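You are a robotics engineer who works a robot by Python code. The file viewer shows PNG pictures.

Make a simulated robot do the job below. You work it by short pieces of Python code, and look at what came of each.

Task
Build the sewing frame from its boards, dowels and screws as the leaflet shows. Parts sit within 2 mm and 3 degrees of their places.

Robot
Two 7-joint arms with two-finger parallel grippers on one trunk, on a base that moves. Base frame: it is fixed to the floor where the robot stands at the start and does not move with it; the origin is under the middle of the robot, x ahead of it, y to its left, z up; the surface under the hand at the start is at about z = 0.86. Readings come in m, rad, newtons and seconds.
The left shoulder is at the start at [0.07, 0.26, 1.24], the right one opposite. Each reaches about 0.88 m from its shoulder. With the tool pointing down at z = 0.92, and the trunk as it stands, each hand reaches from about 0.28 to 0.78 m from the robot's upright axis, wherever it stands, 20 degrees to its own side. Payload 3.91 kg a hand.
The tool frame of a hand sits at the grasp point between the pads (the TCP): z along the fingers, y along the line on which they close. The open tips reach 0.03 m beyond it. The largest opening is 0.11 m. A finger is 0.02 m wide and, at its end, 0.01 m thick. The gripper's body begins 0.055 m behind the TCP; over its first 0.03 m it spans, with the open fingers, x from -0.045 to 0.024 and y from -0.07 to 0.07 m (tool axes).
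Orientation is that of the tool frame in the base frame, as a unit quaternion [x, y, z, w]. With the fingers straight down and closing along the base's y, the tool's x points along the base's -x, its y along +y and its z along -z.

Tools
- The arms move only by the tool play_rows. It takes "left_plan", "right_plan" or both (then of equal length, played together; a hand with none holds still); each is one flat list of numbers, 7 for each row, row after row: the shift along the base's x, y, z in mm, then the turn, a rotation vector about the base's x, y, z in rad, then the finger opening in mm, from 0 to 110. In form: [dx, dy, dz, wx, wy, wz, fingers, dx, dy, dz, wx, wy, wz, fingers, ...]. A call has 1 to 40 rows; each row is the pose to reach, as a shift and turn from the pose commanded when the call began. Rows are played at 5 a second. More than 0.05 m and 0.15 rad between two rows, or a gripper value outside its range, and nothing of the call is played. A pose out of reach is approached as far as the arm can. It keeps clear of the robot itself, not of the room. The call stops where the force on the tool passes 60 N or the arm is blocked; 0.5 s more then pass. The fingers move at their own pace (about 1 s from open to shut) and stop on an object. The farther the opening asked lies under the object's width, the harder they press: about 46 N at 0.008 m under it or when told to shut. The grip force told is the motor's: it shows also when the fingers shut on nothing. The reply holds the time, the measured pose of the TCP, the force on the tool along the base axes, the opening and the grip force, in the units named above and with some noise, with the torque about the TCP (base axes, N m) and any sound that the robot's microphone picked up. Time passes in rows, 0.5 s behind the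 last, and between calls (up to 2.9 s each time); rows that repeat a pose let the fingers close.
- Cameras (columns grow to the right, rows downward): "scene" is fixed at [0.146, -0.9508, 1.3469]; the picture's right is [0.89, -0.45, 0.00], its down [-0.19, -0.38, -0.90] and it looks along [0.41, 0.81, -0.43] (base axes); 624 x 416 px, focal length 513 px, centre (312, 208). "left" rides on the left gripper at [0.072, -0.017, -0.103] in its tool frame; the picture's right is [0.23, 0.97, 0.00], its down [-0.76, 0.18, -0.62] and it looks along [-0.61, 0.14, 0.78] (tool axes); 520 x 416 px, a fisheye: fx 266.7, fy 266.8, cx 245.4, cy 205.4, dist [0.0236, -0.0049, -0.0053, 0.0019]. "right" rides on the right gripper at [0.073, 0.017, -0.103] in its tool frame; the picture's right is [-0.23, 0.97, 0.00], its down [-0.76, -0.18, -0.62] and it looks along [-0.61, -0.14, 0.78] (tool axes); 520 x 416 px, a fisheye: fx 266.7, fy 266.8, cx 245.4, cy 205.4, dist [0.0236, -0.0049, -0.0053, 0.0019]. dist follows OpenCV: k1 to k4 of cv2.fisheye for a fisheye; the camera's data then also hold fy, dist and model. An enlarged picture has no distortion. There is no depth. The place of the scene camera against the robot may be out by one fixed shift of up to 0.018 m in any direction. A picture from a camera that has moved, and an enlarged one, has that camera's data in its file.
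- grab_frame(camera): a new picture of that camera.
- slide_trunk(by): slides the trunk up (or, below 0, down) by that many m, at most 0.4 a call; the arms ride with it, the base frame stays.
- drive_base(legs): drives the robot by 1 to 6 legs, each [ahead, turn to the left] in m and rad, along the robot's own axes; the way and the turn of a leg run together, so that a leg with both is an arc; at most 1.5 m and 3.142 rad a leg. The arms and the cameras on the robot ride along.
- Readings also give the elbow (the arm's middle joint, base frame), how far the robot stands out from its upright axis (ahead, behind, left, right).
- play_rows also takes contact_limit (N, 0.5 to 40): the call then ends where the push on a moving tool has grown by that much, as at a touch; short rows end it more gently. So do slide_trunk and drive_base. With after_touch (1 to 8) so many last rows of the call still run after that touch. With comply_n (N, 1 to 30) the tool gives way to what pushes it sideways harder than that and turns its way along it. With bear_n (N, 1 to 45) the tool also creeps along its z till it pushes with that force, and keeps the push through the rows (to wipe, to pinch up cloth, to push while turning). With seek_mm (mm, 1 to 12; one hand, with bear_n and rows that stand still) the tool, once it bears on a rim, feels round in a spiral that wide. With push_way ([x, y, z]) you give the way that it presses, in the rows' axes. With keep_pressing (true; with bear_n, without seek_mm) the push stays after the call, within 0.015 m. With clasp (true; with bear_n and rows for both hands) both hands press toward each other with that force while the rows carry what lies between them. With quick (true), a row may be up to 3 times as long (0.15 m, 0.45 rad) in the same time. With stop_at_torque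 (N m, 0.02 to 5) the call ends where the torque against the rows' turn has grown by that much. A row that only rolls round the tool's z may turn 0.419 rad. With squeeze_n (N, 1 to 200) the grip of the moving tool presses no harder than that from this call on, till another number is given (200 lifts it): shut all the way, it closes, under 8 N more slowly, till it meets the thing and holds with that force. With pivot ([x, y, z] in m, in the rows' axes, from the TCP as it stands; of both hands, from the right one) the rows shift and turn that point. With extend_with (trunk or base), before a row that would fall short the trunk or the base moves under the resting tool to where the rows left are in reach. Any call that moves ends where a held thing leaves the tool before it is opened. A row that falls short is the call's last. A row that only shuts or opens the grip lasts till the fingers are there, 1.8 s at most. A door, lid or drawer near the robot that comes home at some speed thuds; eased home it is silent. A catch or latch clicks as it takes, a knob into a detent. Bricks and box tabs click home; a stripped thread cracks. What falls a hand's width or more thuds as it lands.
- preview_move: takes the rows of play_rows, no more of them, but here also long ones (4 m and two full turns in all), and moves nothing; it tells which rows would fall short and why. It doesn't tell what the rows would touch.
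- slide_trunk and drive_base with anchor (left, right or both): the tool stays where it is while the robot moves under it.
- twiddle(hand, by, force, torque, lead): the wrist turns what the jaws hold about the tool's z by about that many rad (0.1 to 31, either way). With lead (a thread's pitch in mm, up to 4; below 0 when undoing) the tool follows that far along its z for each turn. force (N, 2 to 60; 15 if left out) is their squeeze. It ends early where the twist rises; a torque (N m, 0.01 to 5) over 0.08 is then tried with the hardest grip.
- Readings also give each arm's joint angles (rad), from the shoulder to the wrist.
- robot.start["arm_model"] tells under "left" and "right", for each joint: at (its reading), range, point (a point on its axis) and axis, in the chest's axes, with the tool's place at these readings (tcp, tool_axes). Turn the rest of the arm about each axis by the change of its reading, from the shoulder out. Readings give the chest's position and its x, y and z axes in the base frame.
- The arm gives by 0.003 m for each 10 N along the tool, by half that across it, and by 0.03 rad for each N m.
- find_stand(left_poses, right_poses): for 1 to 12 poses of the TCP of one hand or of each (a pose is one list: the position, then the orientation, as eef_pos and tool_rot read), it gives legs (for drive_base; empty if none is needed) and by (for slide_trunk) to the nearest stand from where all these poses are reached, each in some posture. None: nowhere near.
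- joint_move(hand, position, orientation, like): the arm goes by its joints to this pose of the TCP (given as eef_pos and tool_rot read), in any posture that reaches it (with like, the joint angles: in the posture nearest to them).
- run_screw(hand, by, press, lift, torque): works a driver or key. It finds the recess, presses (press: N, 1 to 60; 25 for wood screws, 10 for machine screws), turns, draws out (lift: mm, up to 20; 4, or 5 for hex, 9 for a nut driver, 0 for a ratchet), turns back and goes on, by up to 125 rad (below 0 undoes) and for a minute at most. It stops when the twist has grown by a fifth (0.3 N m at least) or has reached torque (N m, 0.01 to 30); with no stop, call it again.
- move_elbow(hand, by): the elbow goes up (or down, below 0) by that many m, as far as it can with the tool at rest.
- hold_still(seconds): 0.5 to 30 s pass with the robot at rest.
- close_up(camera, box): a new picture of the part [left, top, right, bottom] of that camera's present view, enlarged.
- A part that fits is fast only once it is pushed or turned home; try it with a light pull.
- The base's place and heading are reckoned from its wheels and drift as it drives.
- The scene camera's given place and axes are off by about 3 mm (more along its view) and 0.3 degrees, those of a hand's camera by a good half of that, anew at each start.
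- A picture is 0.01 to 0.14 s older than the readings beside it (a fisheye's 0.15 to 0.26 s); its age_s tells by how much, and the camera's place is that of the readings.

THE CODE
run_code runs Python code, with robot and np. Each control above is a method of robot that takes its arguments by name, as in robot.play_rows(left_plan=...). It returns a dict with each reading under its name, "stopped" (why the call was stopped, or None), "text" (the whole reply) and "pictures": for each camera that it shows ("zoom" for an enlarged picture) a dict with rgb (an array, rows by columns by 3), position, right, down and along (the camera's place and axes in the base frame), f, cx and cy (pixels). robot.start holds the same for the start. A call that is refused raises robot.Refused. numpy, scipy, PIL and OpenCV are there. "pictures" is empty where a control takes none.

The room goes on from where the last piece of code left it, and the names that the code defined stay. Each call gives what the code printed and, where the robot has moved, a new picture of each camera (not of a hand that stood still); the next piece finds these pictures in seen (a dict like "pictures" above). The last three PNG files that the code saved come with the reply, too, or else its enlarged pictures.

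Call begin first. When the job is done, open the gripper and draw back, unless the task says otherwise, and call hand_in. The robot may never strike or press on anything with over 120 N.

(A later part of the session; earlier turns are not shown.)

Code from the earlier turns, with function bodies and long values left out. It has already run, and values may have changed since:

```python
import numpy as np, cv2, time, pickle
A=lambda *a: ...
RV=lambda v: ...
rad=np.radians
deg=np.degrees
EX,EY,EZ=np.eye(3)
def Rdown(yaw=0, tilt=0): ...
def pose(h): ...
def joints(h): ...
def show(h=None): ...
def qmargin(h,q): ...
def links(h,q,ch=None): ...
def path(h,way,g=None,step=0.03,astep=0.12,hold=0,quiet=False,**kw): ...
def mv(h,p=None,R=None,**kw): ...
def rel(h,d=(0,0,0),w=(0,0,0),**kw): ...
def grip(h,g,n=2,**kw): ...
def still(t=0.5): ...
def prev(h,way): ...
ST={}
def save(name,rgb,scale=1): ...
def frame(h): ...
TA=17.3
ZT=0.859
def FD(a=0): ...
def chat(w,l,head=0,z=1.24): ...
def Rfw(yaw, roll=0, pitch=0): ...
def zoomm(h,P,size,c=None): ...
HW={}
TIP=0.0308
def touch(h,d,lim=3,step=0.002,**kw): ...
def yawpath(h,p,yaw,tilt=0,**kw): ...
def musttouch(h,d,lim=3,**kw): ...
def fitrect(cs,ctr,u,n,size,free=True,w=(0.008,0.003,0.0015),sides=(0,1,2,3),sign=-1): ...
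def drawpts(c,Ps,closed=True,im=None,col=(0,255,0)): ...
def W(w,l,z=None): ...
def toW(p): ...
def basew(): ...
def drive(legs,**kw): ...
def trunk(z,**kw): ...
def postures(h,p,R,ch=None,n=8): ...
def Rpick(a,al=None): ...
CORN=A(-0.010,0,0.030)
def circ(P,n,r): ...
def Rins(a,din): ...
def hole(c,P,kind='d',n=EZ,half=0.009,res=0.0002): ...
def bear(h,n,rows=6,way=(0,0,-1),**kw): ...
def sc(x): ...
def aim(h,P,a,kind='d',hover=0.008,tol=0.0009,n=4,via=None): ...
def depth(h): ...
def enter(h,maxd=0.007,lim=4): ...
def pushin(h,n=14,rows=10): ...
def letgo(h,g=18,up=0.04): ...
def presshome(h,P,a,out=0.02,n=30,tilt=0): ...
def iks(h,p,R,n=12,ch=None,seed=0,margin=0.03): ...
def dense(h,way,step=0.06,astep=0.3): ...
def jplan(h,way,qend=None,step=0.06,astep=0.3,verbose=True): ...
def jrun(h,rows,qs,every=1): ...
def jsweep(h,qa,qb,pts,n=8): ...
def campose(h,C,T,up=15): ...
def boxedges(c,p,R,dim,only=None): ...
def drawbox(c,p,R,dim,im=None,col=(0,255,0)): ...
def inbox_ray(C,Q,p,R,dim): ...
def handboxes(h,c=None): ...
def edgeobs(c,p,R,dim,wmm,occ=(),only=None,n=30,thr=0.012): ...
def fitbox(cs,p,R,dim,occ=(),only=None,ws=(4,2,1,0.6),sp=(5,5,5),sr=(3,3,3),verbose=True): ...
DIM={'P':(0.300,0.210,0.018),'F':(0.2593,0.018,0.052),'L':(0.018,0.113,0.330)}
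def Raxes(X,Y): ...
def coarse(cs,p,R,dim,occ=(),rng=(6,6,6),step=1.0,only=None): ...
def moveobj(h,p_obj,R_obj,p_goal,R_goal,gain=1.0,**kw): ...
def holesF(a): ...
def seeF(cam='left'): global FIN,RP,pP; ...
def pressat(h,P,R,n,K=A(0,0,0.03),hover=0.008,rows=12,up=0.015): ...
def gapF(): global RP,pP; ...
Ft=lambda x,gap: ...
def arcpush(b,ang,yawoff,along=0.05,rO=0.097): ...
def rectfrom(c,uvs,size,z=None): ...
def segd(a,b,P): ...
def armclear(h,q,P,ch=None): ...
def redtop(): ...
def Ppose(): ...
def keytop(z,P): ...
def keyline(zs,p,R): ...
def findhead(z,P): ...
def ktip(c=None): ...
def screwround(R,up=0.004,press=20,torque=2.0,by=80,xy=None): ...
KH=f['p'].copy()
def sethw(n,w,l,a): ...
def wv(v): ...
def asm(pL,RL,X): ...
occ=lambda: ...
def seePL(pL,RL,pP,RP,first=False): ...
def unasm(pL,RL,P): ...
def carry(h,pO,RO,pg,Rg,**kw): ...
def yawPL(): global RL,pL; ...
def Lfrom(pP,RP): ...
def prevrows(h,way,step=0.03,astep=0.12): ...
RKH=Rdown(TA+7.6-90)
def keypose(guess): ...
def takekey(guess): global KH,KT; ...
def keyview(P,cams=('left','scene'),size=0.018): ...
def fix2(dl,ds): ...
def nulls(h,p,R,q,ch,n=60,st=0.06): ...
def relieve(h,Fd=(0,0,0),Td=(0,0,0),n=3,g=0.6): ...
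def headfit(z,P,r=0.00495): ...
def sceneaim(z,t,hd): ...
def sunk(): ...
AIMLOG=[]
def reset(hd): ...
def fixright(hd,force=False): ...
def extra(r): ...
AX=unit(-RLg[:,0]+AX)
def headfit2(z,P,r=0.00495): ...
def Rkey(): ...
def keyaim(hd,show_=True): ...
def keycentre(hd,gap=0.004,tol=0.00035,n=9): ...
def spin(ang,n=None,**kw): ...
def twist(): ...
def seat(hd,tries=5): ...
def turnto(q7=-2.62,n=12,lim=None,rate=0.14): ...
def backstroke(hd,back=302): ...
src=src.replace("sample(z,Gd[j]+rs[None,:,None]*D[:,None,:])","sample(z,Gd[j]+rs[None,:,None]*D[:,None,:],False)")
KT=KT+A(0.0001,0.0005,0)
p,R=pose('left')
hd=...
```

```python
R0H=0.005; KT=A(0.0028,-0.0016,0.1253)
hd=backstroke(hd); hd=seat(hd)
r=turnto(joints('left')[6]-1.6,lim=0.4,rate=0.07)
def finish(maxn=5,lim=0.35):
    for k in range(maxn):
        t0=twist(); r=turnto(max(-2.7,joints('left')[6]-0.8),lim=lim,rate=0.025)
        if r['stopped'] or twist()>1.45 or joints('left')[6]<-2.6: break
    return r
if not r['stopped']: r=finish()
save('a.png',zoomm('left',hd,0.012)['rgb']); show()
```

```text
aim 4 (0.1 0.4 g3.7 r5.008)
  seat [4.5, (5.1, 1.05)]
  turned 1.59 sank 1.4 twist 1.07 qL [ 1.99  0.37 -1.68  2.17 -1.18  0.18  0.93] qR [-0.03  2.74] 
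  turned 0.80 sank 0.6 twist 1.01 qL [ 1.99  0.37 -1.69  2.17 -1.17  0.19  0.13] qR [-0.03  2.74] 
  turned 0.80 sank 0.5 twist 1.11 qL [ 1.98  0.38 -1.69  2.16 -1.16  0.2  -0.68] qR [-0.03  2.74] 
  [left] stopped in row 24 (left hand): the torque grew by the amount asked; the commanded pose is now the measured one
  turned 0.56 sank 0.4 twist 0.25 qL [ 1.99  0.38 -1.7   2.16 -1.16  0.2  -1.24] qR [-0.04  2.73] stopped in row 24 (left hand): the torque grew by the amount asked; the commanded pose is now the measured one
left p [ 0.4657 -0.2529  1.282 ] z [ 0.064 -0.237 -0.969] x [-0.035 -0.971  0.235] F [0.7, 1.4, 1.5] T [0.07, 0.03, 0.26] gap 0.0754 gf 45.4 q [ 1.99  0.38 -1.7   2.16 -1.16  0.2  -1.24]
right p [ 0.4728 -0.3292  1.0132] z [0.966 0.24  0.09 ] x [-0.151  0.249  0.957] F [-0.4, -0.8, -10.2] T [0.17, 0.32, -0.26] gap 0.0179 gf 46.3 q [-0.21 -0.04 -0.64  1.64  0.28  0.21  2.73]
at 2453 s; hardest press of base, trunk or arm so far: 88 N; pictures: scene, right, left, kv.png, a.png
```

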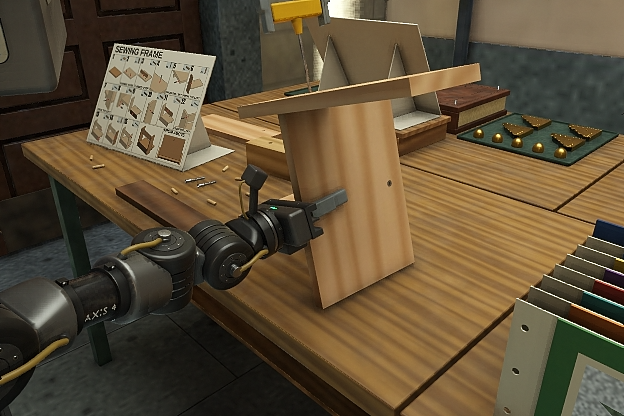

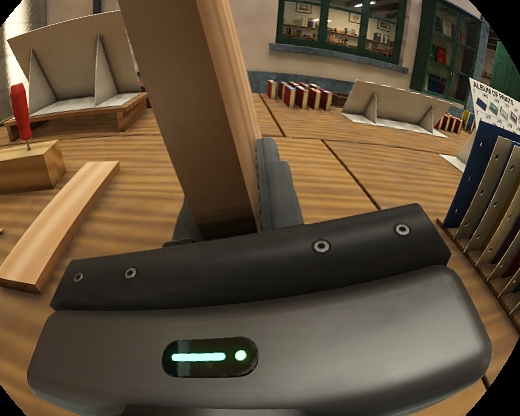

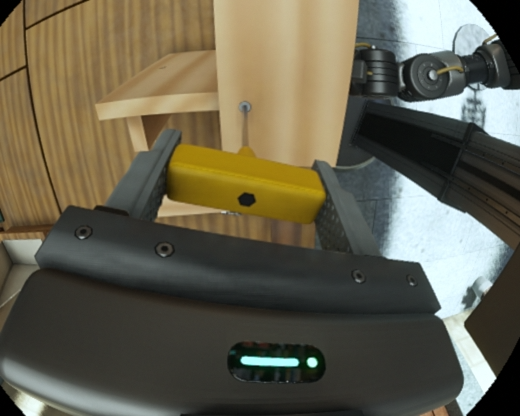

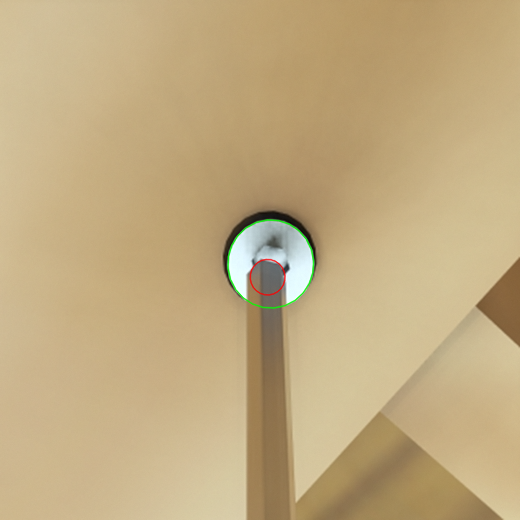

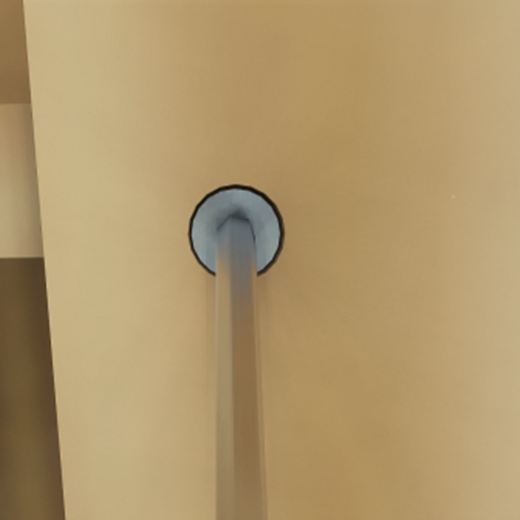

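```python
rel('left',AX*0.012,step=0.003); rel('left',AX*0.04,step=0.015); still(0.5)
save('a.png',zoomm('left',hd,0.015)['rgb'])
def keyhome(KHg):
    global KH
    mv('left',KHg+EZ*0.03-RKH@KT,RKH,hold=1); KH=KHg
    for i in range(3):
        still(0.6); z=zoomm('left',KH,0.02); f=hole(z,KH,'c',half=0.012); assert f['score']>0.6; KH=f['p3'].copy(); t=ktip(z); d=KH-t
        print('  hole-tip',(wv(d)*1000).round(1),round(f['score'],2))
        if i and np.hypot(d[0],d[1])<0.001: break
        rel('left',d+EZ*0.014,step=0.01,hold=1)
    save('kv.png',drawpts(z,circ(t,EZ,0.002),im=drawpts(z,circ(f['p'],EZ,f['r'])),col=(255,0,0)))
    p=pose('left')[0]; r=touch('left',(0,0,0.982-p[2]),4,step=0.003); still(0.5); zk=pose('left')[0][2]; print('  down to',round(zk,4),r['stopped'] is not None,ST['left_mean force'])
    assert zk<0.994
    grip('left',100,2); rel('left',(0,0,0.10),step=0.015); still(0.5)
yawpath('left',W(0.42,-0.22,1.36),TA-190); yawpath('left',W(0.52,-0.02,1.2),TA+7.6-90); mv('left',W(0.58,0.0,1.12),RKH)
keyhome(W(0.623,0.004,0.9293)); print(toW(KH))
```

```text
hole-tip [  0.7  -0.3 -30.8] 1.0
  hole-tip [  0.7  -0.5 -15.2] 0.88
  down to 1.0495 True [-0.18, 0.77, 0.88]
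Traceback (most recent call last):
  File "code222", line 16, in <module>
    keyhome(W(0.623,0.004,0.9293)); print(toW(KH))
    ~~~~~~~^^^^^^^^^^^^^^^^^^^^^^^
  File "code222", line 13, in keyhome
    assert zk<0.994
           ^^^^^^^^
AssertionError
at 2471 s; hardest press of base, trunk or arm so far: 88 N; pictures: scene, left, a.png, kv.png
```

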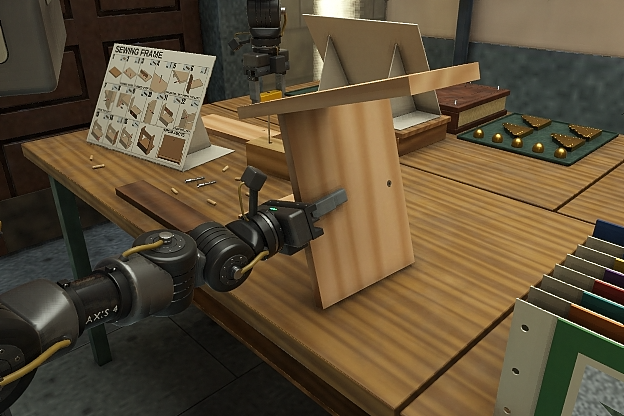

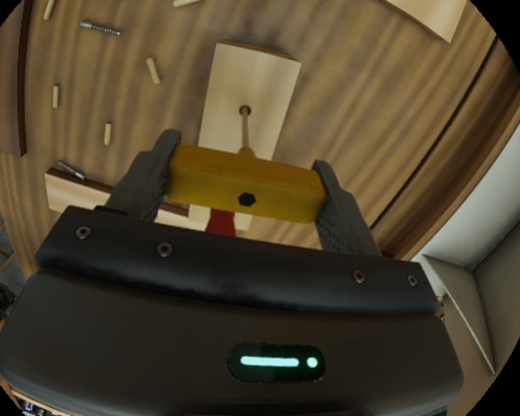

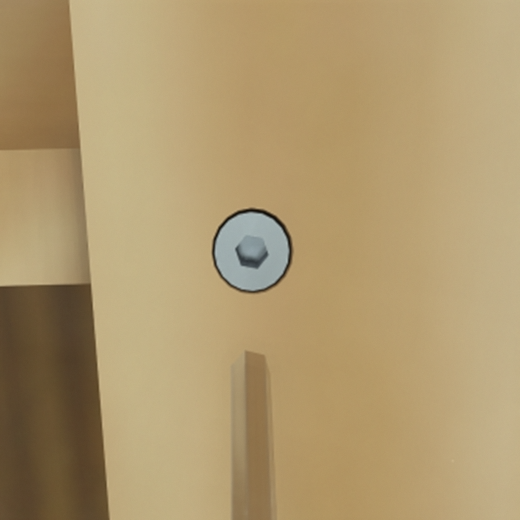

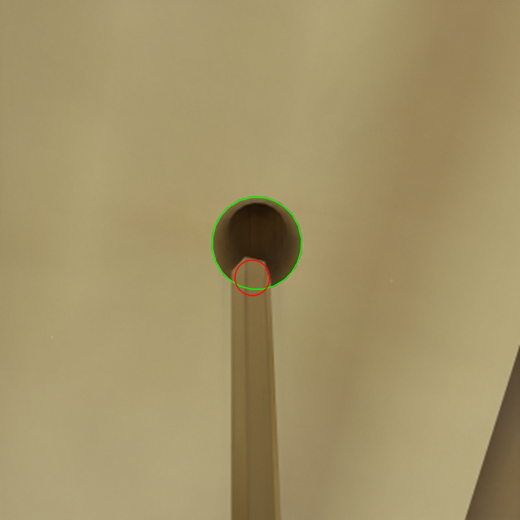

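```python
rel('left',(-0.0003,0.001,0),hold=1)
p=pose('left')[0]; r=touch('left',(0,0,0.982-p[2]),5,step=0.002); still(0.5); zk=pose('left')[0][2]; print('  down to',round(zk,4),r['stopped'] is not None,ST['left_mean force'])
assert zk<0.994
grip('left',100,2); rel('left',(0,0,0.11),step=0.015); still(0.5); print(toW(KH))
save('a.png',zoomm('left',KH+EZ*0.04,0.05)['rgb'])
```

```text
down to 1.0491 True [0.22, -0.32, -0.79]
Traceback (most recent call last):
  File "code223", line 3, in <module>
    assert zk<0.994
           ^^^^^^^^
AssertionError
at 2473 s; hardest press of base, trunk or arm so far: 88 N; pictures: scene
```

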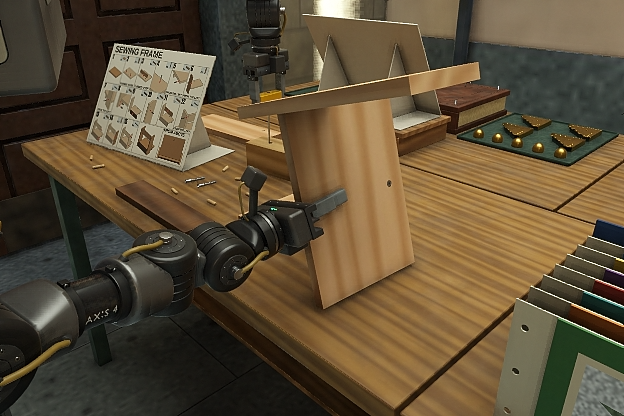

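```python
z=zoomm('left',KH,0.012); f=hole(z,KH,'c',half=0.006); t=ktip(z); print(toW(f['p3']),toW(t),ST['text'][-300:])
save('a.png',drawpts(z,circ(t,EZ,0.002),col=(255,0,0))); save('b.png',zoomm('scene',KH,0.02)['rgb']); save('c.png',zoomm('scene',KH+EZ*0.15,0.15)['rgb'],1.5); show('left'); print(toW(A(ST['left_elbow'])))
```

```text
[0.6245 0.0026 0.9299] [0.6238 0.0046 0.9237] 7.27 times; it has an f, cx and cy of its own
left p [0.5993 0.1977 1.0491] z [ 0.002 -0.004 -1.   ] x [-0.421  0.907 -0.004] F [0.0, 0.3, -0.5] T [-0.02, -0.02, 0.0] gap 0.0754 gf 45.3 q [ 1.63  0.92 -2.17  1.26 -1.04  0.2   0.9 ]
[0.4354 0.0955 1.4236]
at 2473 s; hardest press of base, trunk or arm so far: 88 N; pictures: a.png, b.png, c.png
```

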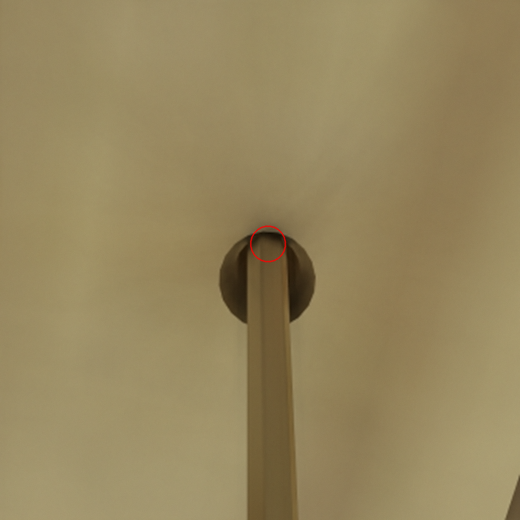

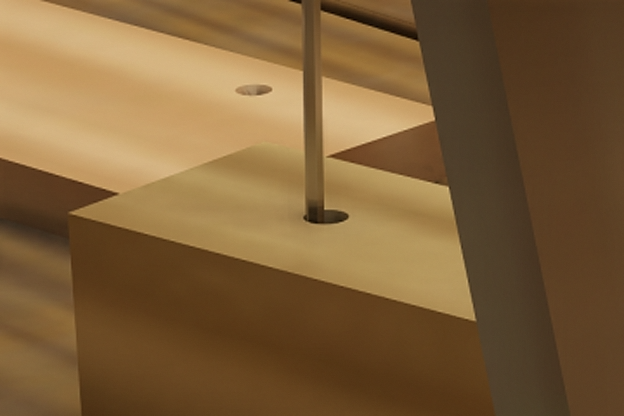

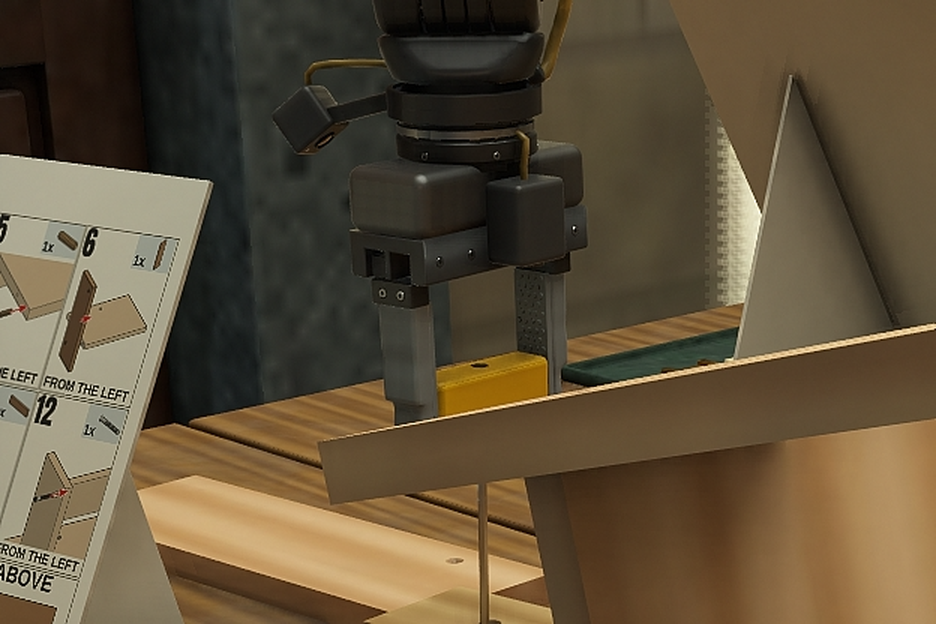

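```python
rel('left',EZ*0.002+FD()*0.0009-FD(90)*0.0026,hold=1,step=0.002)
p=pose('left')[0]; r=touch('left',(0,0,0.982-p[2]),5,step=0.002); still(0.5); zk=pose('left')[0][2]; print('  down to',round(zk,4),r['stopped'] is not None,ST['left_mean force'])
assert zk<0.994
grip('left',100,2); rel('left',(0,0,0.11),step=0.015); still(0.5); print(toW(KH))
save('a.png',zoomm('left',KH+EZ*0.04,0.05)['rgb'])
```

```text
down to 0.9894 True [-0.8, -0.22, 1.92]
[0.6229 0.004  0.9307]
at 2486 s; hardest press of base, trunk or arm so far: 88 N; pictures: scene, left, a.png
```

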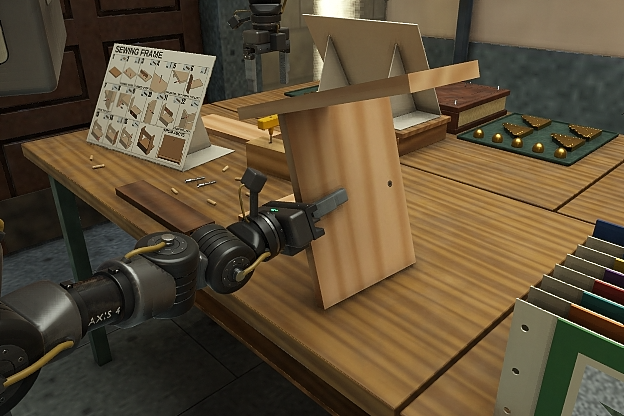

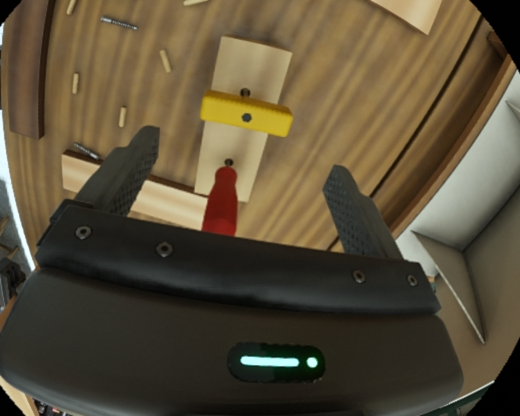

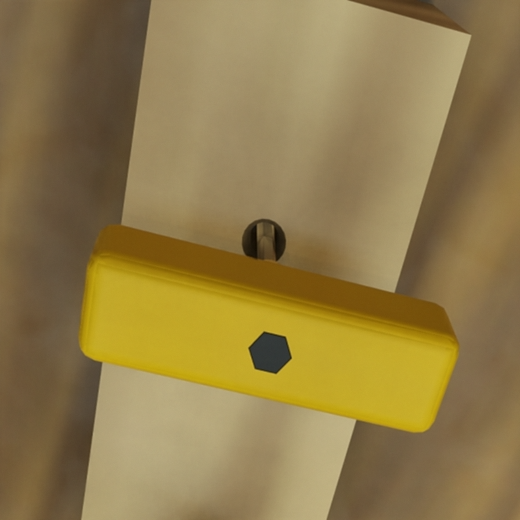

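```python
show('right'); pr,Rr=pose('right'); print(toW(pr))
pit=deg(np.arcsin(Rr[2,2]))
way=[(pr+EZ*0.07,Rr),(W(0.35,-0.49,1.09),Rfw(0,50,-2)),(W(0.34,-0.53,1.09),Rfw(0,100,0)),(W(0.34,-0.57,1.09),Rfw(0,140,3)),(W(0.33,-0.59,1.09),Rfw(0,180,5))]
print(prevrows('right',way,astep=0.1))
for wp in way:
    mv('right',*wp,step=0.015,astep=0.05); print(ST['right_finger_gap'],ST['right_wrist_torque'],joints('right').round(2))
trunk(1.34,anchor='both'); show()
```

```text
right p [ 0.4737 -0.3293  1.0116] z [0.96  0.251 0.123] x [-0.188  0.255  0.949] F [2.5, 0.7, -7.1] T [-0.03, -0.14, 0.21] gap 0.0179 gf 45.9 q [-0.2  -0.03 -0.64  1.62  0.27  0.26  2.73]
[ 0.3469 -0.4605  1.0116]
every row is in reach
0.0179 [0.14, 0.55, -0.04] [-0.23 -0.03 -0.65  1.87  0.27  0.04  2.66]
0.0179 [-0.32, 0.51, 0.01] [-0.16  0.09 -0.68  1.96  0.3  -0.15  2.18]
0.0179 [-0.79, 0.47, -0.01] [-0.1   0.24 -0.73  2.02  0.38 -0.24  1.42]
0.0179 [-0.84, 0.4, -0.03] [-0.03  0.37 -0.76  2.05  0.41 -0.32  0.84]
0.0179 [-0.55, 0.49, 0.04] [-0.02  0.46 -0.79  2.09  0.44 -0.38  0.21]
trunk  1.34
left p [0.6035 0.1915 1.0979] z [-0.005 -0.004 -1.   ] x [-0.419  0.908 -0.002] F [0.2, 0.1, 0.1] T [0.02, 0.01, 0.03] gap 0.1001 gf 0.1 q [ 1.92  0.96 -2.13  1.35 -1.35  0.26  0.88]
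right p [ 0.4969 -0.4582  1.0902] z [ 0.949  0.301 -0.09 ] x [-0.084 -0.033 -0.996] F [-0.2, 1.2, -13.7] T [-0.58, 0.46, -0.03] gap 0.0179 gf 46.1 q [ 0.07  0.46 -0.78  2.32  0.46 -0.67  0.14]
at 2503 s; hardest press of base, trunk or arm so far: 88 N; pictures: scene, right
```

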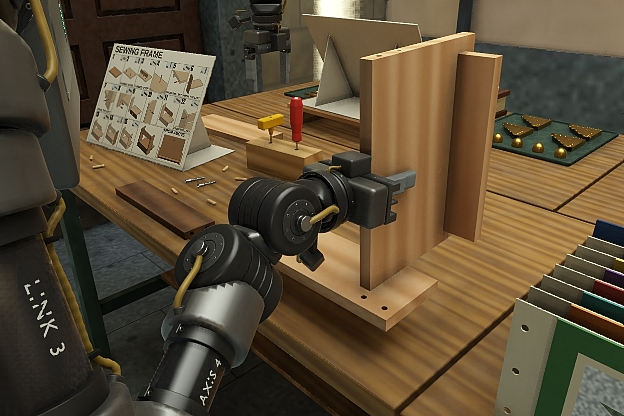

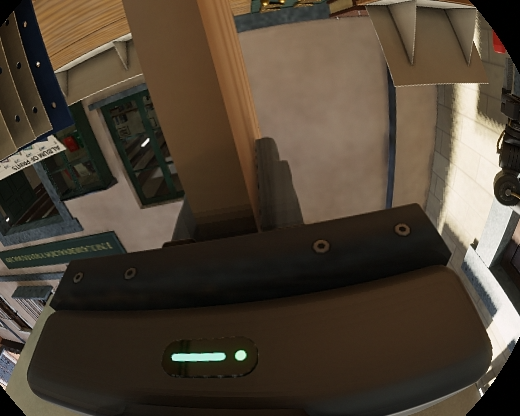

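```python
mv('left',W(0.52,-0.02,1.13)); yawpath('left',W(0.50,-0.215,1.06),TA-180,g=95); still(0.6)
c=frame('left'); z=zoomm('left',W(0.53,-0.215,0.877),0.17,c)
BC=fitrect([z,c],W(0.53,-0.215,0.877),FD(),EZ,(0.3,0.07),free=True); print(toW(BC['p']),BC['a'],BC['size'],BC['good'])
DIM['C']=(0.3,0.018,0.07)
save('a.png',drawbox(z,BC['p']-EZ*0.009,np.stack([BC['u'],BC['v'],EZ],1),(*BC['size'],0.018)),1.5)
for y in(-270,):
    print(prevrows('left',[(W(0.53,-0.23,0.93),Rdown(TA-180)),(W(0.57,-0.33,0.93),Rdown(TA-230)),(W(0.615,-0.415,0.93),Rdown(TA-270)),(W(0.615,-0.415,0.889),Rdown(TA-270))]))
```

```text
[ 0.5299 -0.218   0.877 ] -0.5995905790474906 [0.3    0.0716] [0, 52, 45, 65]
left hand would fall short: row 21 (row 21: joint 3 at its end (1 is at the shoulder); short by 0.02 m and 0.0 rad; another posture of the arm reaches the last pose; with extend_with the robot looks for a place from which the rows are in reach)
at 2510 s; hardest press of base, trunk or arm so far: 88 N; pictures: scene, left, a.png
```

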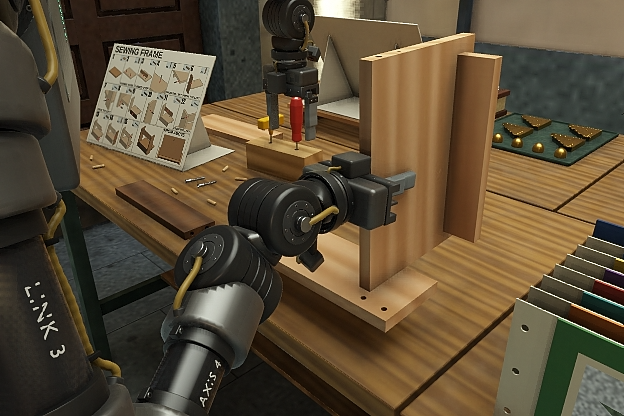

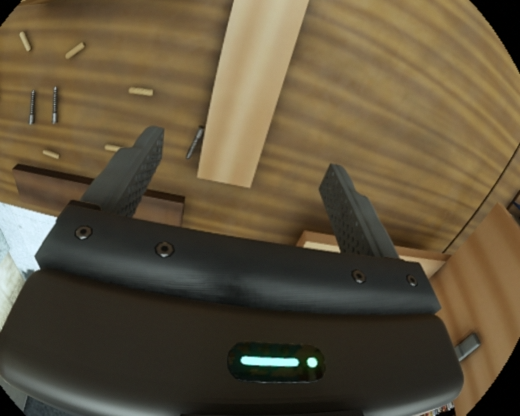

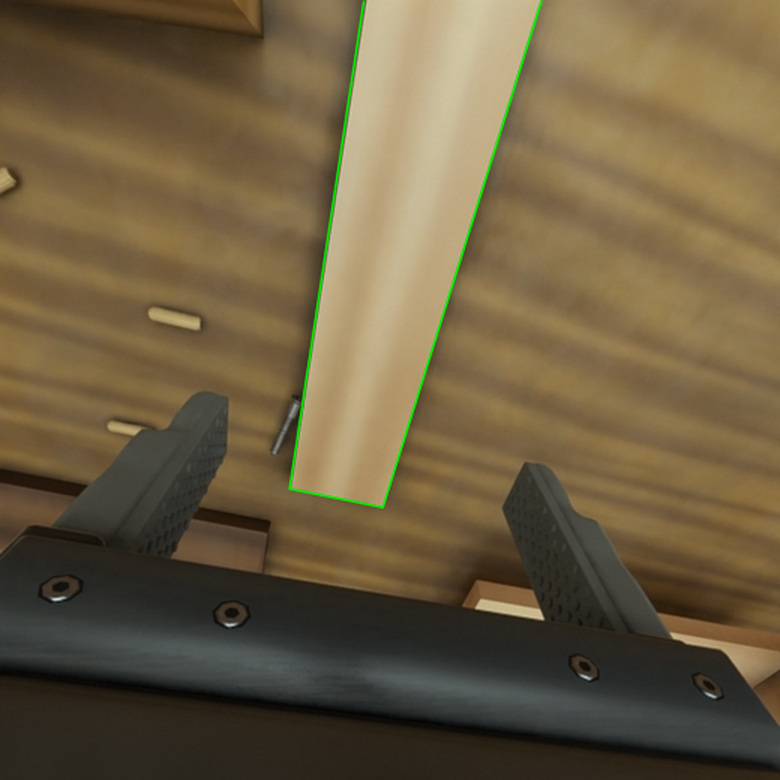

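```python
def pickflat(h,p,R,g=90):
    p=A(p[0],p[1],ZT+TIP+0.006)
    mv(h,p+EZ*0.04,R,g=g); r=mv(h,p,R,step=0.01,hold=1,contact_limit=4); assert r['stopped'] is None
    musttouch(h,(0,0,-0.012),2.5); assert pose(h)[0][2]<ZT+TIP+0.003; rel(h,(0,0,0.001)); grip(h,0,2); print('  gap',ST[h+'_finger_gap'])
def putflat(h,p,R,g=90,up=0.08):
    p=A(p[0],p[1],ZT+TIP+0.008); mv(h,p,R,step=0.01,hold=1); musttouch(h,(0,0,-0.015),3.5,step=0.001); print('  down at',pose(h)[0][2]); assert pose(h)[0][2]<ZT+TIP+0.004
    grip(h,g,2); rel(h,(0,0,up),step=0.02)
Rg=Rdown(TA-180+BC['a']); pg=BC['p']-BC['u']*0.03
way=[(W(0.50,-0.225,0.935),Rdown(TA-180)),(W(0.54,-0.28,0.935),Rdown(TA-225)),(W(0.585,-0.355,0.935),Rdown(TA-270))]
t=prevrows('left',[(A(pg[0],pg[1],0.89),Rg)]+way+[(W(0.585,-0.355,0.888),Rdown(TA-270))]); print(t); assert t.startswith('every')
pickflat('left',pg,Rg); rel('left',(0,0,0.045),step=0.01); print(ST['left_force'])
path('left',way,step=0.02,astep=0.08); putflat('left',W(0.585,-0.355),Rdown(TA-270)); show('left')
```

```text
every row is in reach
  gap 0.0699
[0.1, -0.3, -2.1]
  down at 0.8914
left p [ 0.6683 -0.1568  0.9716] z [-0.004 -0.002 -1.   ] x [ 0.301 -0.954  0.001] F [-0.6, 0.2, -0.3] T [-0.02, -0.01, -0.02] gap 0.0899 gf 0.1 q [ 1.6   0.2  -2.11  1.09 -1.09  0.26 -1.8 ]
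at 2529 s; hardest press of base, trunk or arm so far: 88 N; pictures: scene, left
```

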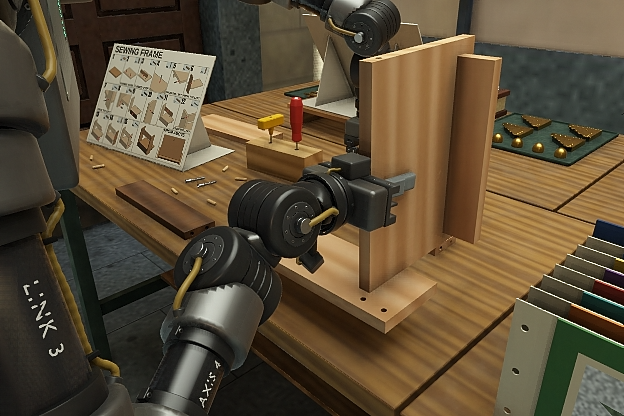

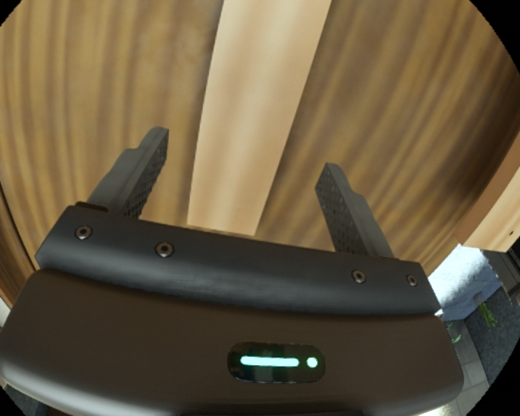

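```python
mv('left',W(0.52,-0.25,1.10))
yawpath('left',W(0.48,-0.18,1.12),TA-100,g=100)
p,R=campose('left',W(0.46,-0.06,1.16),W(0.42,-0.5,0.92),up=22); print(toW(p),prevrows('left',[(p,R)])); mv('left',p,R,hold=1); still(0.6)
pr,Rr=pose('right'); pP=pr+FD()*0.057; RP=Raxes(EZ,FD()); 
def Lfrom(pP,RP): return pP+RP@A(-0.159,-0.081,0.104),RP
def Pfrom(pL,RL): return pL-RL@A(-0.159,-0.081,0.104),RL
cl=frame('left'); z1=zoomm('left',pP-EZ*0.1+FD(90)*0.1,0.2,cl)
pL,RL=Lfrom(pP,RP); pL=coarse([z1],pL,RL,DIM['L'],occ(),rng=(10,10,10),step=2); pL,RL=fitbox([z1],pL,RL,DIM['L'],occ()+[(*Pfrom(pL,RL),DIM['P'])],ws=(8,4,2,1))
print(toW(pL),[wv(RL[:,i]).round(3) for i in range(3)])
save('a.png',drawbox(z1,*Pfrom(pL,RL),DIM['P'],drawbox(z1,pL,RL,DIM['L'])),1.7)
```

```text
[ 0.4665 -0.1823  1.1264] every row is in reach
  coarse [ 4. -6.  0.] 5.93
  fit shift [1.5 1.3 3.3] turn [-0.73 -2.02  0.05] 0-1+1:8/8 0+1+1:7/8 1+1-1:36/37 1+1+1:37/37 2-1+1:67/79 2+1-1:42/42 2+1+1:72/72
[ 0.3101 -0.4917  0.9322] [array([-0.035,  0.013,  0.999]), array([0.999, 0.001, 0.035]), array([-0.001,  1.   , -0.013])]
at 2539 s; hardest press of base, trunk or arm so far: 88 N; pictures: scene, left, a.png
```

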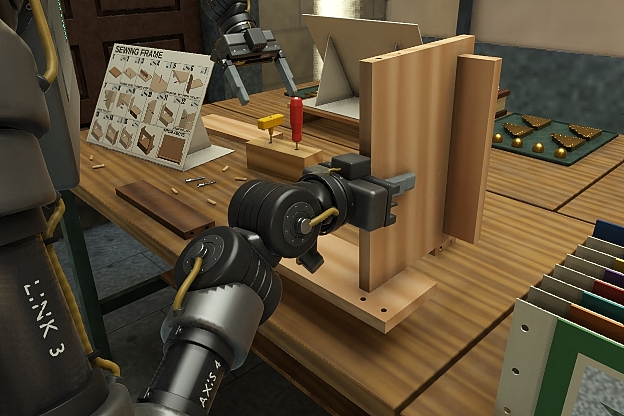

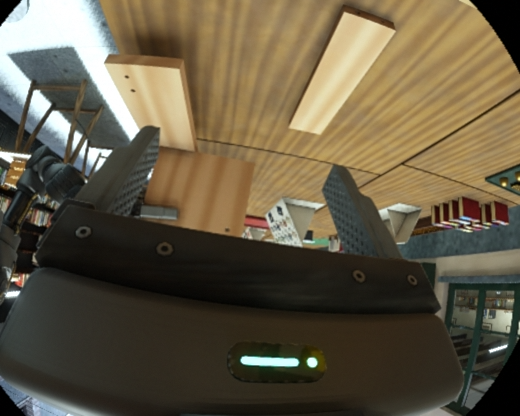

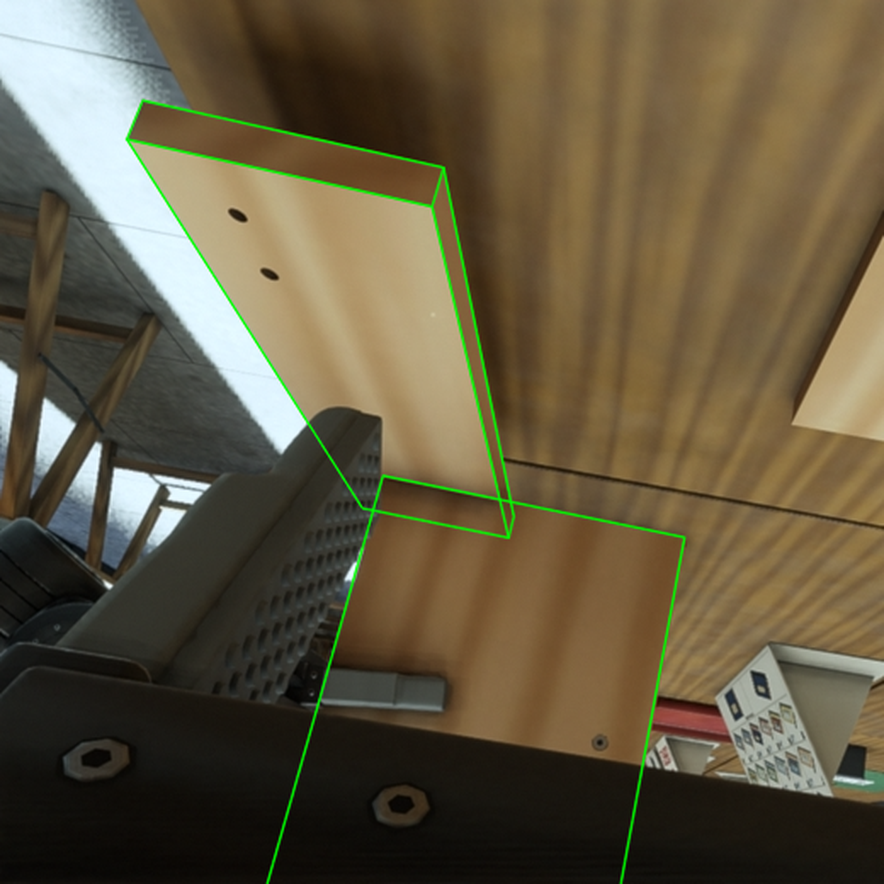

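```python
RG=Raxes(EZ,FD()); pLg=W(0.4265,-0.396,0.868)
def seeA(pL,RL,cam='left',size=0.2,extra_occ=[],ws=(4,2,1),cz=0,**kw):
    c=frame(cam); z1=zoomm(cam,asm(pL,RL,(40,70,140)),size,c)
    if cz: pL=coarse([z1],pL,RL,DIM['L'],occ()+extra_occ,rng=(cz,cz,2),step=cz/5)
    pL,RL=fitbox([z1],pL,RL,DIM['L'],occ()+[(*Pfrom(pL,RL),DIM['P'])]+extra_occ,ws=ws,**kw)
    print('  L',toW(pL).round(4),'up',wv(RL[:,0]).round(3)[:2],'yaw',round(deg(np.arctan2(RL[:,1]@FD(90),RL[:,1]@FD())),2))
    save('a.png',drawbox(z1,*Pfrom(pL,RL),DIM['P'],drawbox(z1,pL,RL,DIM['L'])),1.5); return pL,RL
pL,RL=carry('right',pL,RL,pLg+EZ*0.05,RG,step=0.015,hold=1)
pL,RL=carry('right',pL,RL,pLg+EZ*0.015,RG,step=0.01,hold=1)
pL,RL=seeA(pL,RL)
pL,RL=carry('right',pL,RL,pLg+EZ*0.008,RG,step=0.005,hold=1)
z0=pose('right')[0][2]; musttouch('right',(0,0,-0.018),5,step=0.001); print((pose('right')[0][2]-z0)*1000)
bear('right',12,6); relieve('right',n=4); show('right')
pL=A(pL[0],pL[1],0.868); pL,RL=seeA(pL,RG)
```

```text
fit shift [ 1.  -0.7  0.2] turn [-0.25 -0.07 -0.07] 0+1+1:0/8 1-1+1:6/7 1+1-1:13/14 1+1+1:34/34 2+1-1:82/90 2+1+1:69/71
  L [ 0.4274 -0.3963  0.8832] up [0.003 0.003] yaw -0.24
-8.099999999999996
  strain [ 2.3  1.5 -0.1] [-1.13  0.62 -0.1 ]
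  strain [ 0.4  1.8 -1.6] [-0.45  0.01 -0.19]
  strain [0.4 2.3 0.1] [-0.22 -0.11 -0.38]
  strain [1.  1.4 0.8] [-0.17  0.02  0.34]
right p [ 0.5824 -0.3332  1.0215] z [ 0.948  0.293 -0.12 ] x [-0.114 -0.036 -0.993] F [0.9, 0.5, -0.2] T [0.09, -0.16, 0.27] gap 0.0179 gf 46.0 q [ 0.22  0.1  -0.86  1.82  0.48 -0.5   0.07]
  fit shift [-0.   1.9 -2.1] turn [-0.18  0.84 -0.17] 0+1+1:4/5 1-1+1:5/8 1+1+1:9/12 2+1-1:80/87 2+1+1:72/72
  L [ 0.4281 -0.3955  0.8659] up [0.015 0.003] yaw -0.17
at 2555 s; hardest press of base, trunk or arm so far: 88 N; pictures: scene, right, a.png
```

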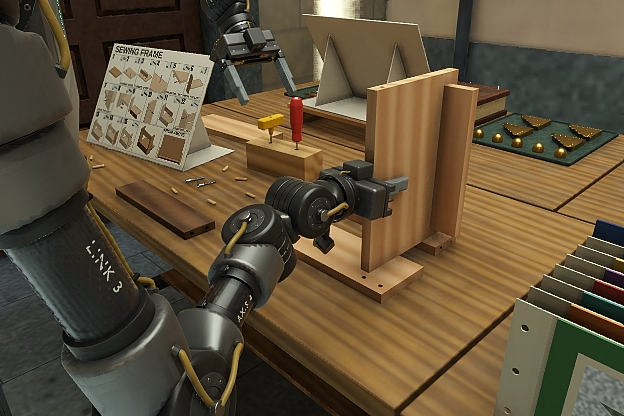

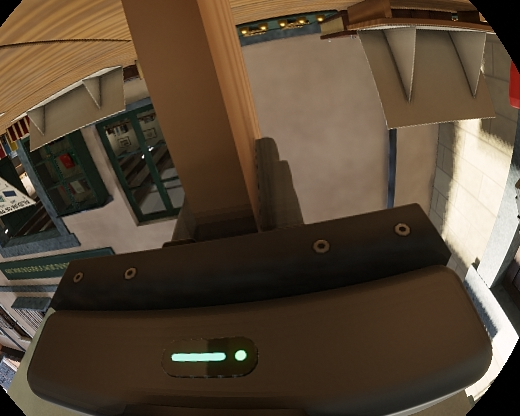

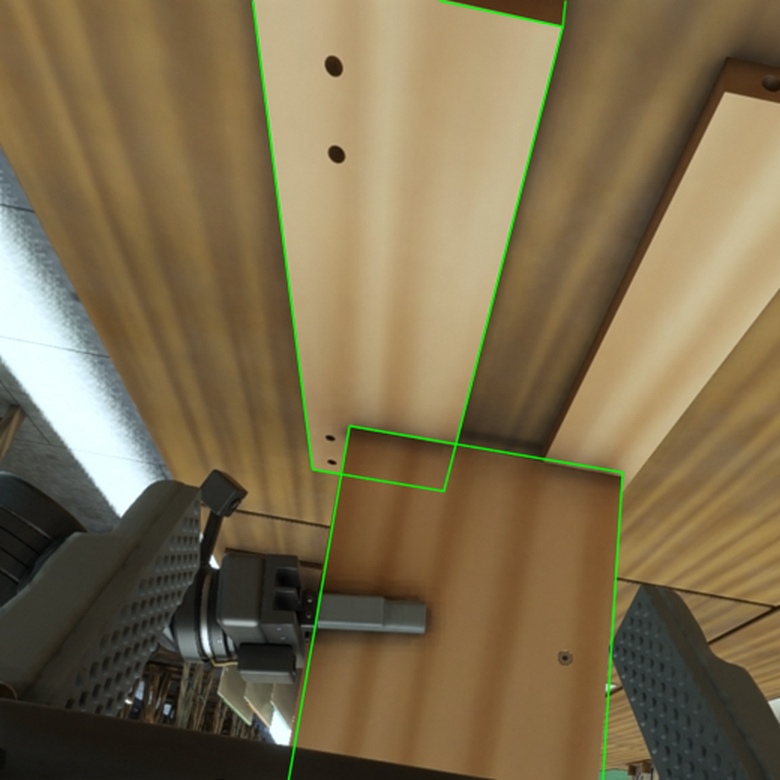

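```python
grip('right',50,2); p,R=pose('right'); r=mv('right',p-FD()*0.11,R,step=0.01,contact_limit=5); print(r['stopped']); still(0.6)
pL,RL=seeA(pL,RG,sr=(0.3,0.3,3))
dd=A(0.643,0,0.766)
def rp(n,a): o=HW[n]; R=Rpick(a); return o['p']-R@CORN,R
T={'d2':rp('d2',91),'d4':rp('d4',90),'d8':rp('d8',80),'D':(W(0.30,-0.04,0.885),Rpick(90,45)),'ins':(W(0.388,-0.53,0.877)-Rins(15,dd)@A(0.007,0,0.044),Rins(15,dd)),'Dins':(W(0.375,-0.528,1.05),Rdown(TA,45))}
for b in [(-0.07,-0.10,0),(-0.09,-0.18,5),(-0.12,-0.1,-5)]:
    ch=chat(*b,1.33); print(b)
    for k,(p,R) in T.items():
        print(' ',k,' '.join('%s m%.2f e%s'%(q.round(1),qmargin('right',q),toW(links('right',q,ch)[3]).round(2)) for q in postures('right',p,R,ch,6)[:2]))
```

```text
None
  fit shift [-0.   0.4  0.5] turn [-0.3   0.24 -0.12] 0+1+1:2/5 1-1+1:7/8 1+1+1:11/11 2+1-1:77/86 2+1+1:70/72
  L [ 0.4281 -0.395   0.8663] up [0.004 0.005] yaw -0.12
(-0.07, -0.1, 0)
  d2 [ 1.1  0.4 -1.7  1.6 -0.5  0.  -2.2] m0.77 e[ 0.31 -0.48  1.15]
  d4 [ 1.1  0.4 -1.8  1.3 -0.4  0.3 -2.2] m0.76 e[ 0.33 -0.47  1.18]
  d8 [ 0.9  0.2 -1.6  1.6 -0.4 -0.4 -2.1] m0.59 e[ 0.3 -0.4  1.1]
  D [ 0.9  0.4 -1.7  1.8 -0.6 -0.4 -2.1] m0.69 e[ 0.29 -0.46  1.11]
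  ins [ 0.3  1.4 -1.   2.  -0.2 -0.5  1.4] m0.49 e[ 0.05 -0.73  1.24]
  Dins [ 0.9  1.5 -1.2  2.4 -0.6 -0.8  2. ] m0.16 e[ 0.05 -0.73  1.3 ] [ 0.1  0.3  0.2  2.4  1.2 -1.9 -1.1] m0.07 e[ 0.07 -0.47  0.97]
(-0.09, -0.18, 5)
  d2 [ 1.1  0.3 -1.7  1.5 -0.5 -0.  -2.2] m0.71 e[ 0.33 -0.49  1.14]
  d4 [ 1.1  0.3 -1.7  1.2 -0.4  0.2 -2.2] m0.70 e[ 0.34 -0.48  1.17] [ 0.6 -0.3  0.6  0.9 -1.4 -1.3  2.7] m0.05 e[ 0.23 -0.31  1.05]
  d8 [ 0.9  0.1 -1.6  1.4 -0.4 -0.4 -2.1] m0.47 e[ 0.31 -0.4   1.1 ] [ 0.2 -0.4 -0.2  1.3 -0.9 -1.   3. ] m0.01 e[ 0.1  -0.28  1.  ]
  D [ 0.9  0.2 -1.6  1.7 -0.5 -0.4 -2.1] m0.63 e[ 0.31 -0.46  1.11]
  ins [ 0.3  1.3 -1.   2.1 -0.2 -0.7  1.4] m0.37 e[ 0.08 -0.78  1.21]
  Dins [ 0.1 -0.1  0.4  2.5  0.5 -1.8 -0.8] m0.05 e[ 0.07 -0.42  0.96] [ 1.8  1.3 -2.2  2.5 -0.7 -1.   2.4] m0.04 e[ 0.17 -0.77  1.34]
(-0.12, -0.1, -5)
  d2 [ 1.1  0.2 -1.8  1.3 -0.5  0.3 -2.2] m0.62 e[ 0.26 -0.45  1.17]
  d4 [ 1.2  0.1 -1.9  0.9 -0.4  0.6 -2.2] m0.52 e[ 0.28 -0.41  1.19] [ 0.8 -0.2  0.3  0.4 -1.2 -1.   2.5] m0.22 e[ 0.23 -0.33  1.1 ]
  d8 [ 1.   0.  -1.6  1.3 -0.5 -0.1 -2.1] m0.45 e[ 0.24 -0.38  1.12] [ 0.4 -0.4 -0.1  1.2 -1.1 -1.   3. ] m0.01 e[ 0.09 -0.23  1.01]
  D [ 1.   0.2 -1.7  1.6 -0.6 -0.2 -2.2] m0.63 e[ 0.24 -0.45  1.13]
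  ins [ 0.6  1.2 -1.1  1.8 -0.5 -0.4  1.4] m0.67 e[ 0.01 -0.71  1.19]
  Dins [ 1.1  1.2 -1.3  2.2 -0.8 -0.7  2. ] m0.36 e[ 0.04 -0.72  1.27] [ 0.3 -0.   0.3  2.2  0.8 -1.8 -1.1] m0.19 e[ 0.08 -0.38  0.98]
at 2562 s; hardest press of base, trunk or arm so far: 88 N; pictures: scene, right, a.png
```

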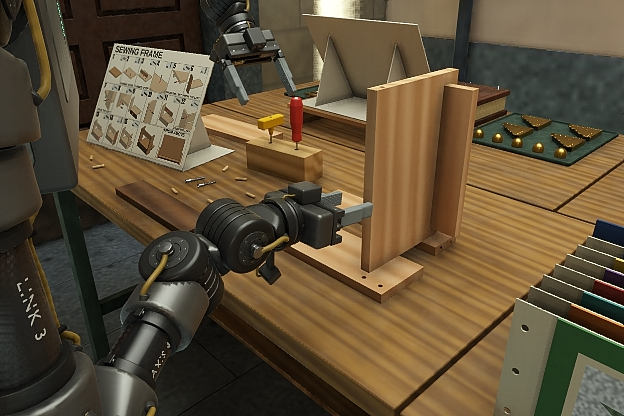

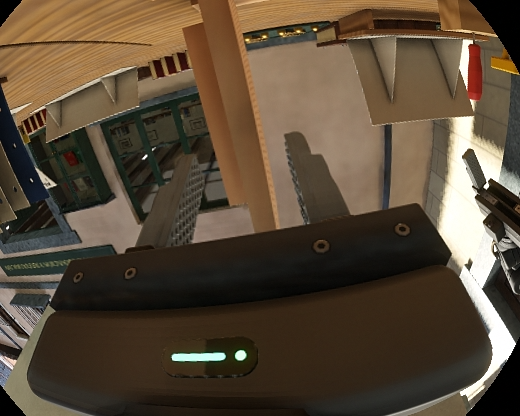

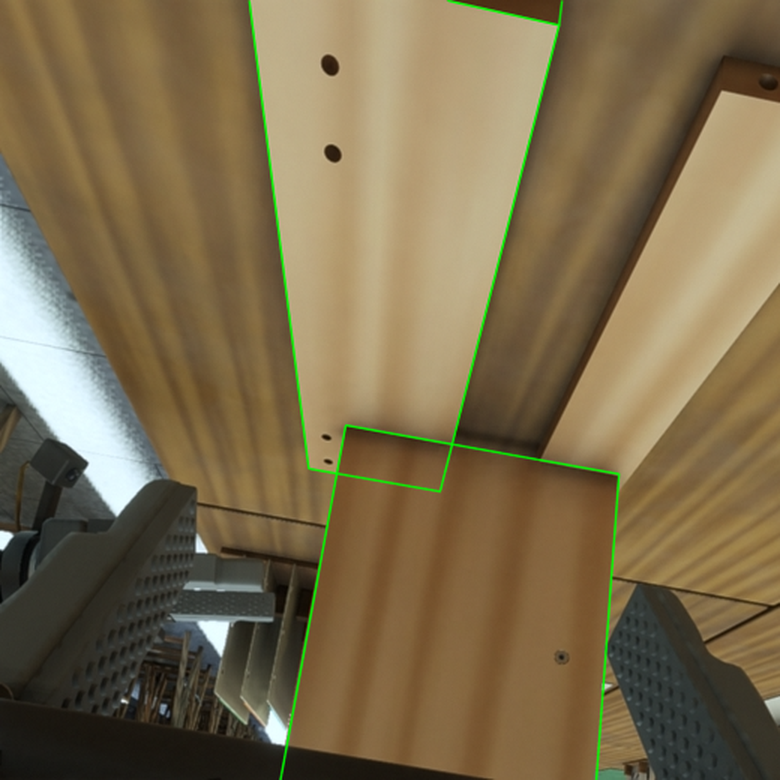

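```python
def goto(w,l,head,back=0.3,**kw):
    (w0,l0),h0,_=basew(); m=A(w0,l0)-back*A(np.cos(rad(h0)),np.sin(rad(h0))); d=A(w,l)-m; a=deg(np.arctan2(d[1],d[0]))
    print('via',m.round(3),round(a,1),round(np.linalg.norm(d),3))
    if back: drive([(-back,0)],**kw)
    (w0,l0),h0,_=basew(); d=A(w-w0,l-l0); a=deg(np.arctan2(d[1],d[0]))
    drive([(0,rad(a-h0)),(np.linalg.norm(d),0)],**kw); drive([(0,rad(head-basew()[1]))],**kw)
mv('left',W(0.42,-0.16,1.25),Rdown(TA-100,15)); mv('right',W(0.30,-0.50,1.08))
goto(-0.13,-0.06,-3,back=0.36); show(); print(toW(pose('left')[0]),toW(pose('right')[0]))
```

```text
via [-0.401 -0.152] 18.7 0.286
drive  (array([-0.3954, -0.1517]), -22.3, 1.3398)
drive  (array([-0.1362, -0.0568]), 19.64, 1.3388)
drive  (array([-0.1387, -0.0604]), -2.99, 1.3396)
left p [0.2078 0.3013 1.2483] z [ 0.114 -0.235 -0.965] x [-0.436  0.861 -0.261] F [0.6, 1.3, 0.7] T [0.07, 0.0, 0.01] gap 0.0998 gf 0.0 q [ 2.31  1.01 -1.89  2.27 -1.28  0.52  1.55]
right p [ 0.3137 -0.0412  1.0794] z [ 0.802  0.581 -0.139] x [-0.102 -0.096 -0.99 ] F [-0.9, 0.6, 0.4] T [0.01, 0.0, 0.0] gap 0.0501 gf 0.0 q [-0.09  0.17 -0.91  2.38  0.7  -0.66 -0.38]
[0.2835 0.2209 1.2483] [ 0.2812 -0.1376  1.0794]
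at 2574 s; hardest press of base, trunk or arm so far: 88 N; pictures: scene, right, left
```

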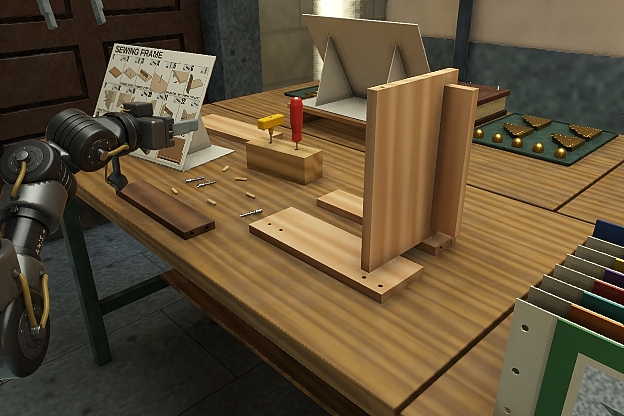

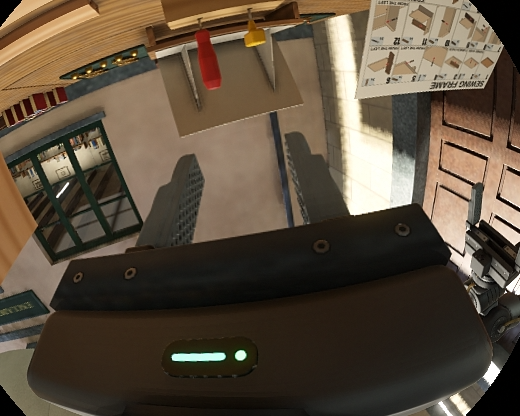

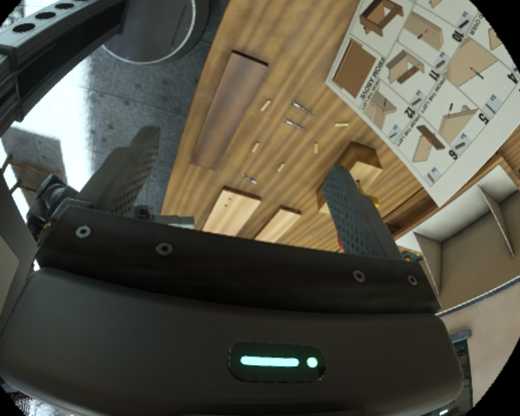

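```python
def Rro(a,tilt,roll): return Rdown(TA+a,tilt)@RV(EZ*rad(roll))
way=[(W(0.33,-0.14,1.07),Rro(55,65,0)),(W(0.37,-0.12,1.05),Rro(88,50,0))]+[(W(0.38,-0.12,1.04),Rro(90,50,-r)) for r in(60,120,180)]
print(np.abs(way[-1][1]-Rpick(90)).max())
print(prev('right',way))
```

```text
1.1102230246251565e-16
right hand would fall short: row 5 (row 5: joint 5, 7 at its end (1 is at the shoulder); short by 0.001 m and 1.484 rad; another posture of the arm reaches the last pose; with extend_with the robot looks for a place from which the rows are in reach)
at 2574 s; hardest press of base, trunk or arm so far: 88 N; pictures: scene
```

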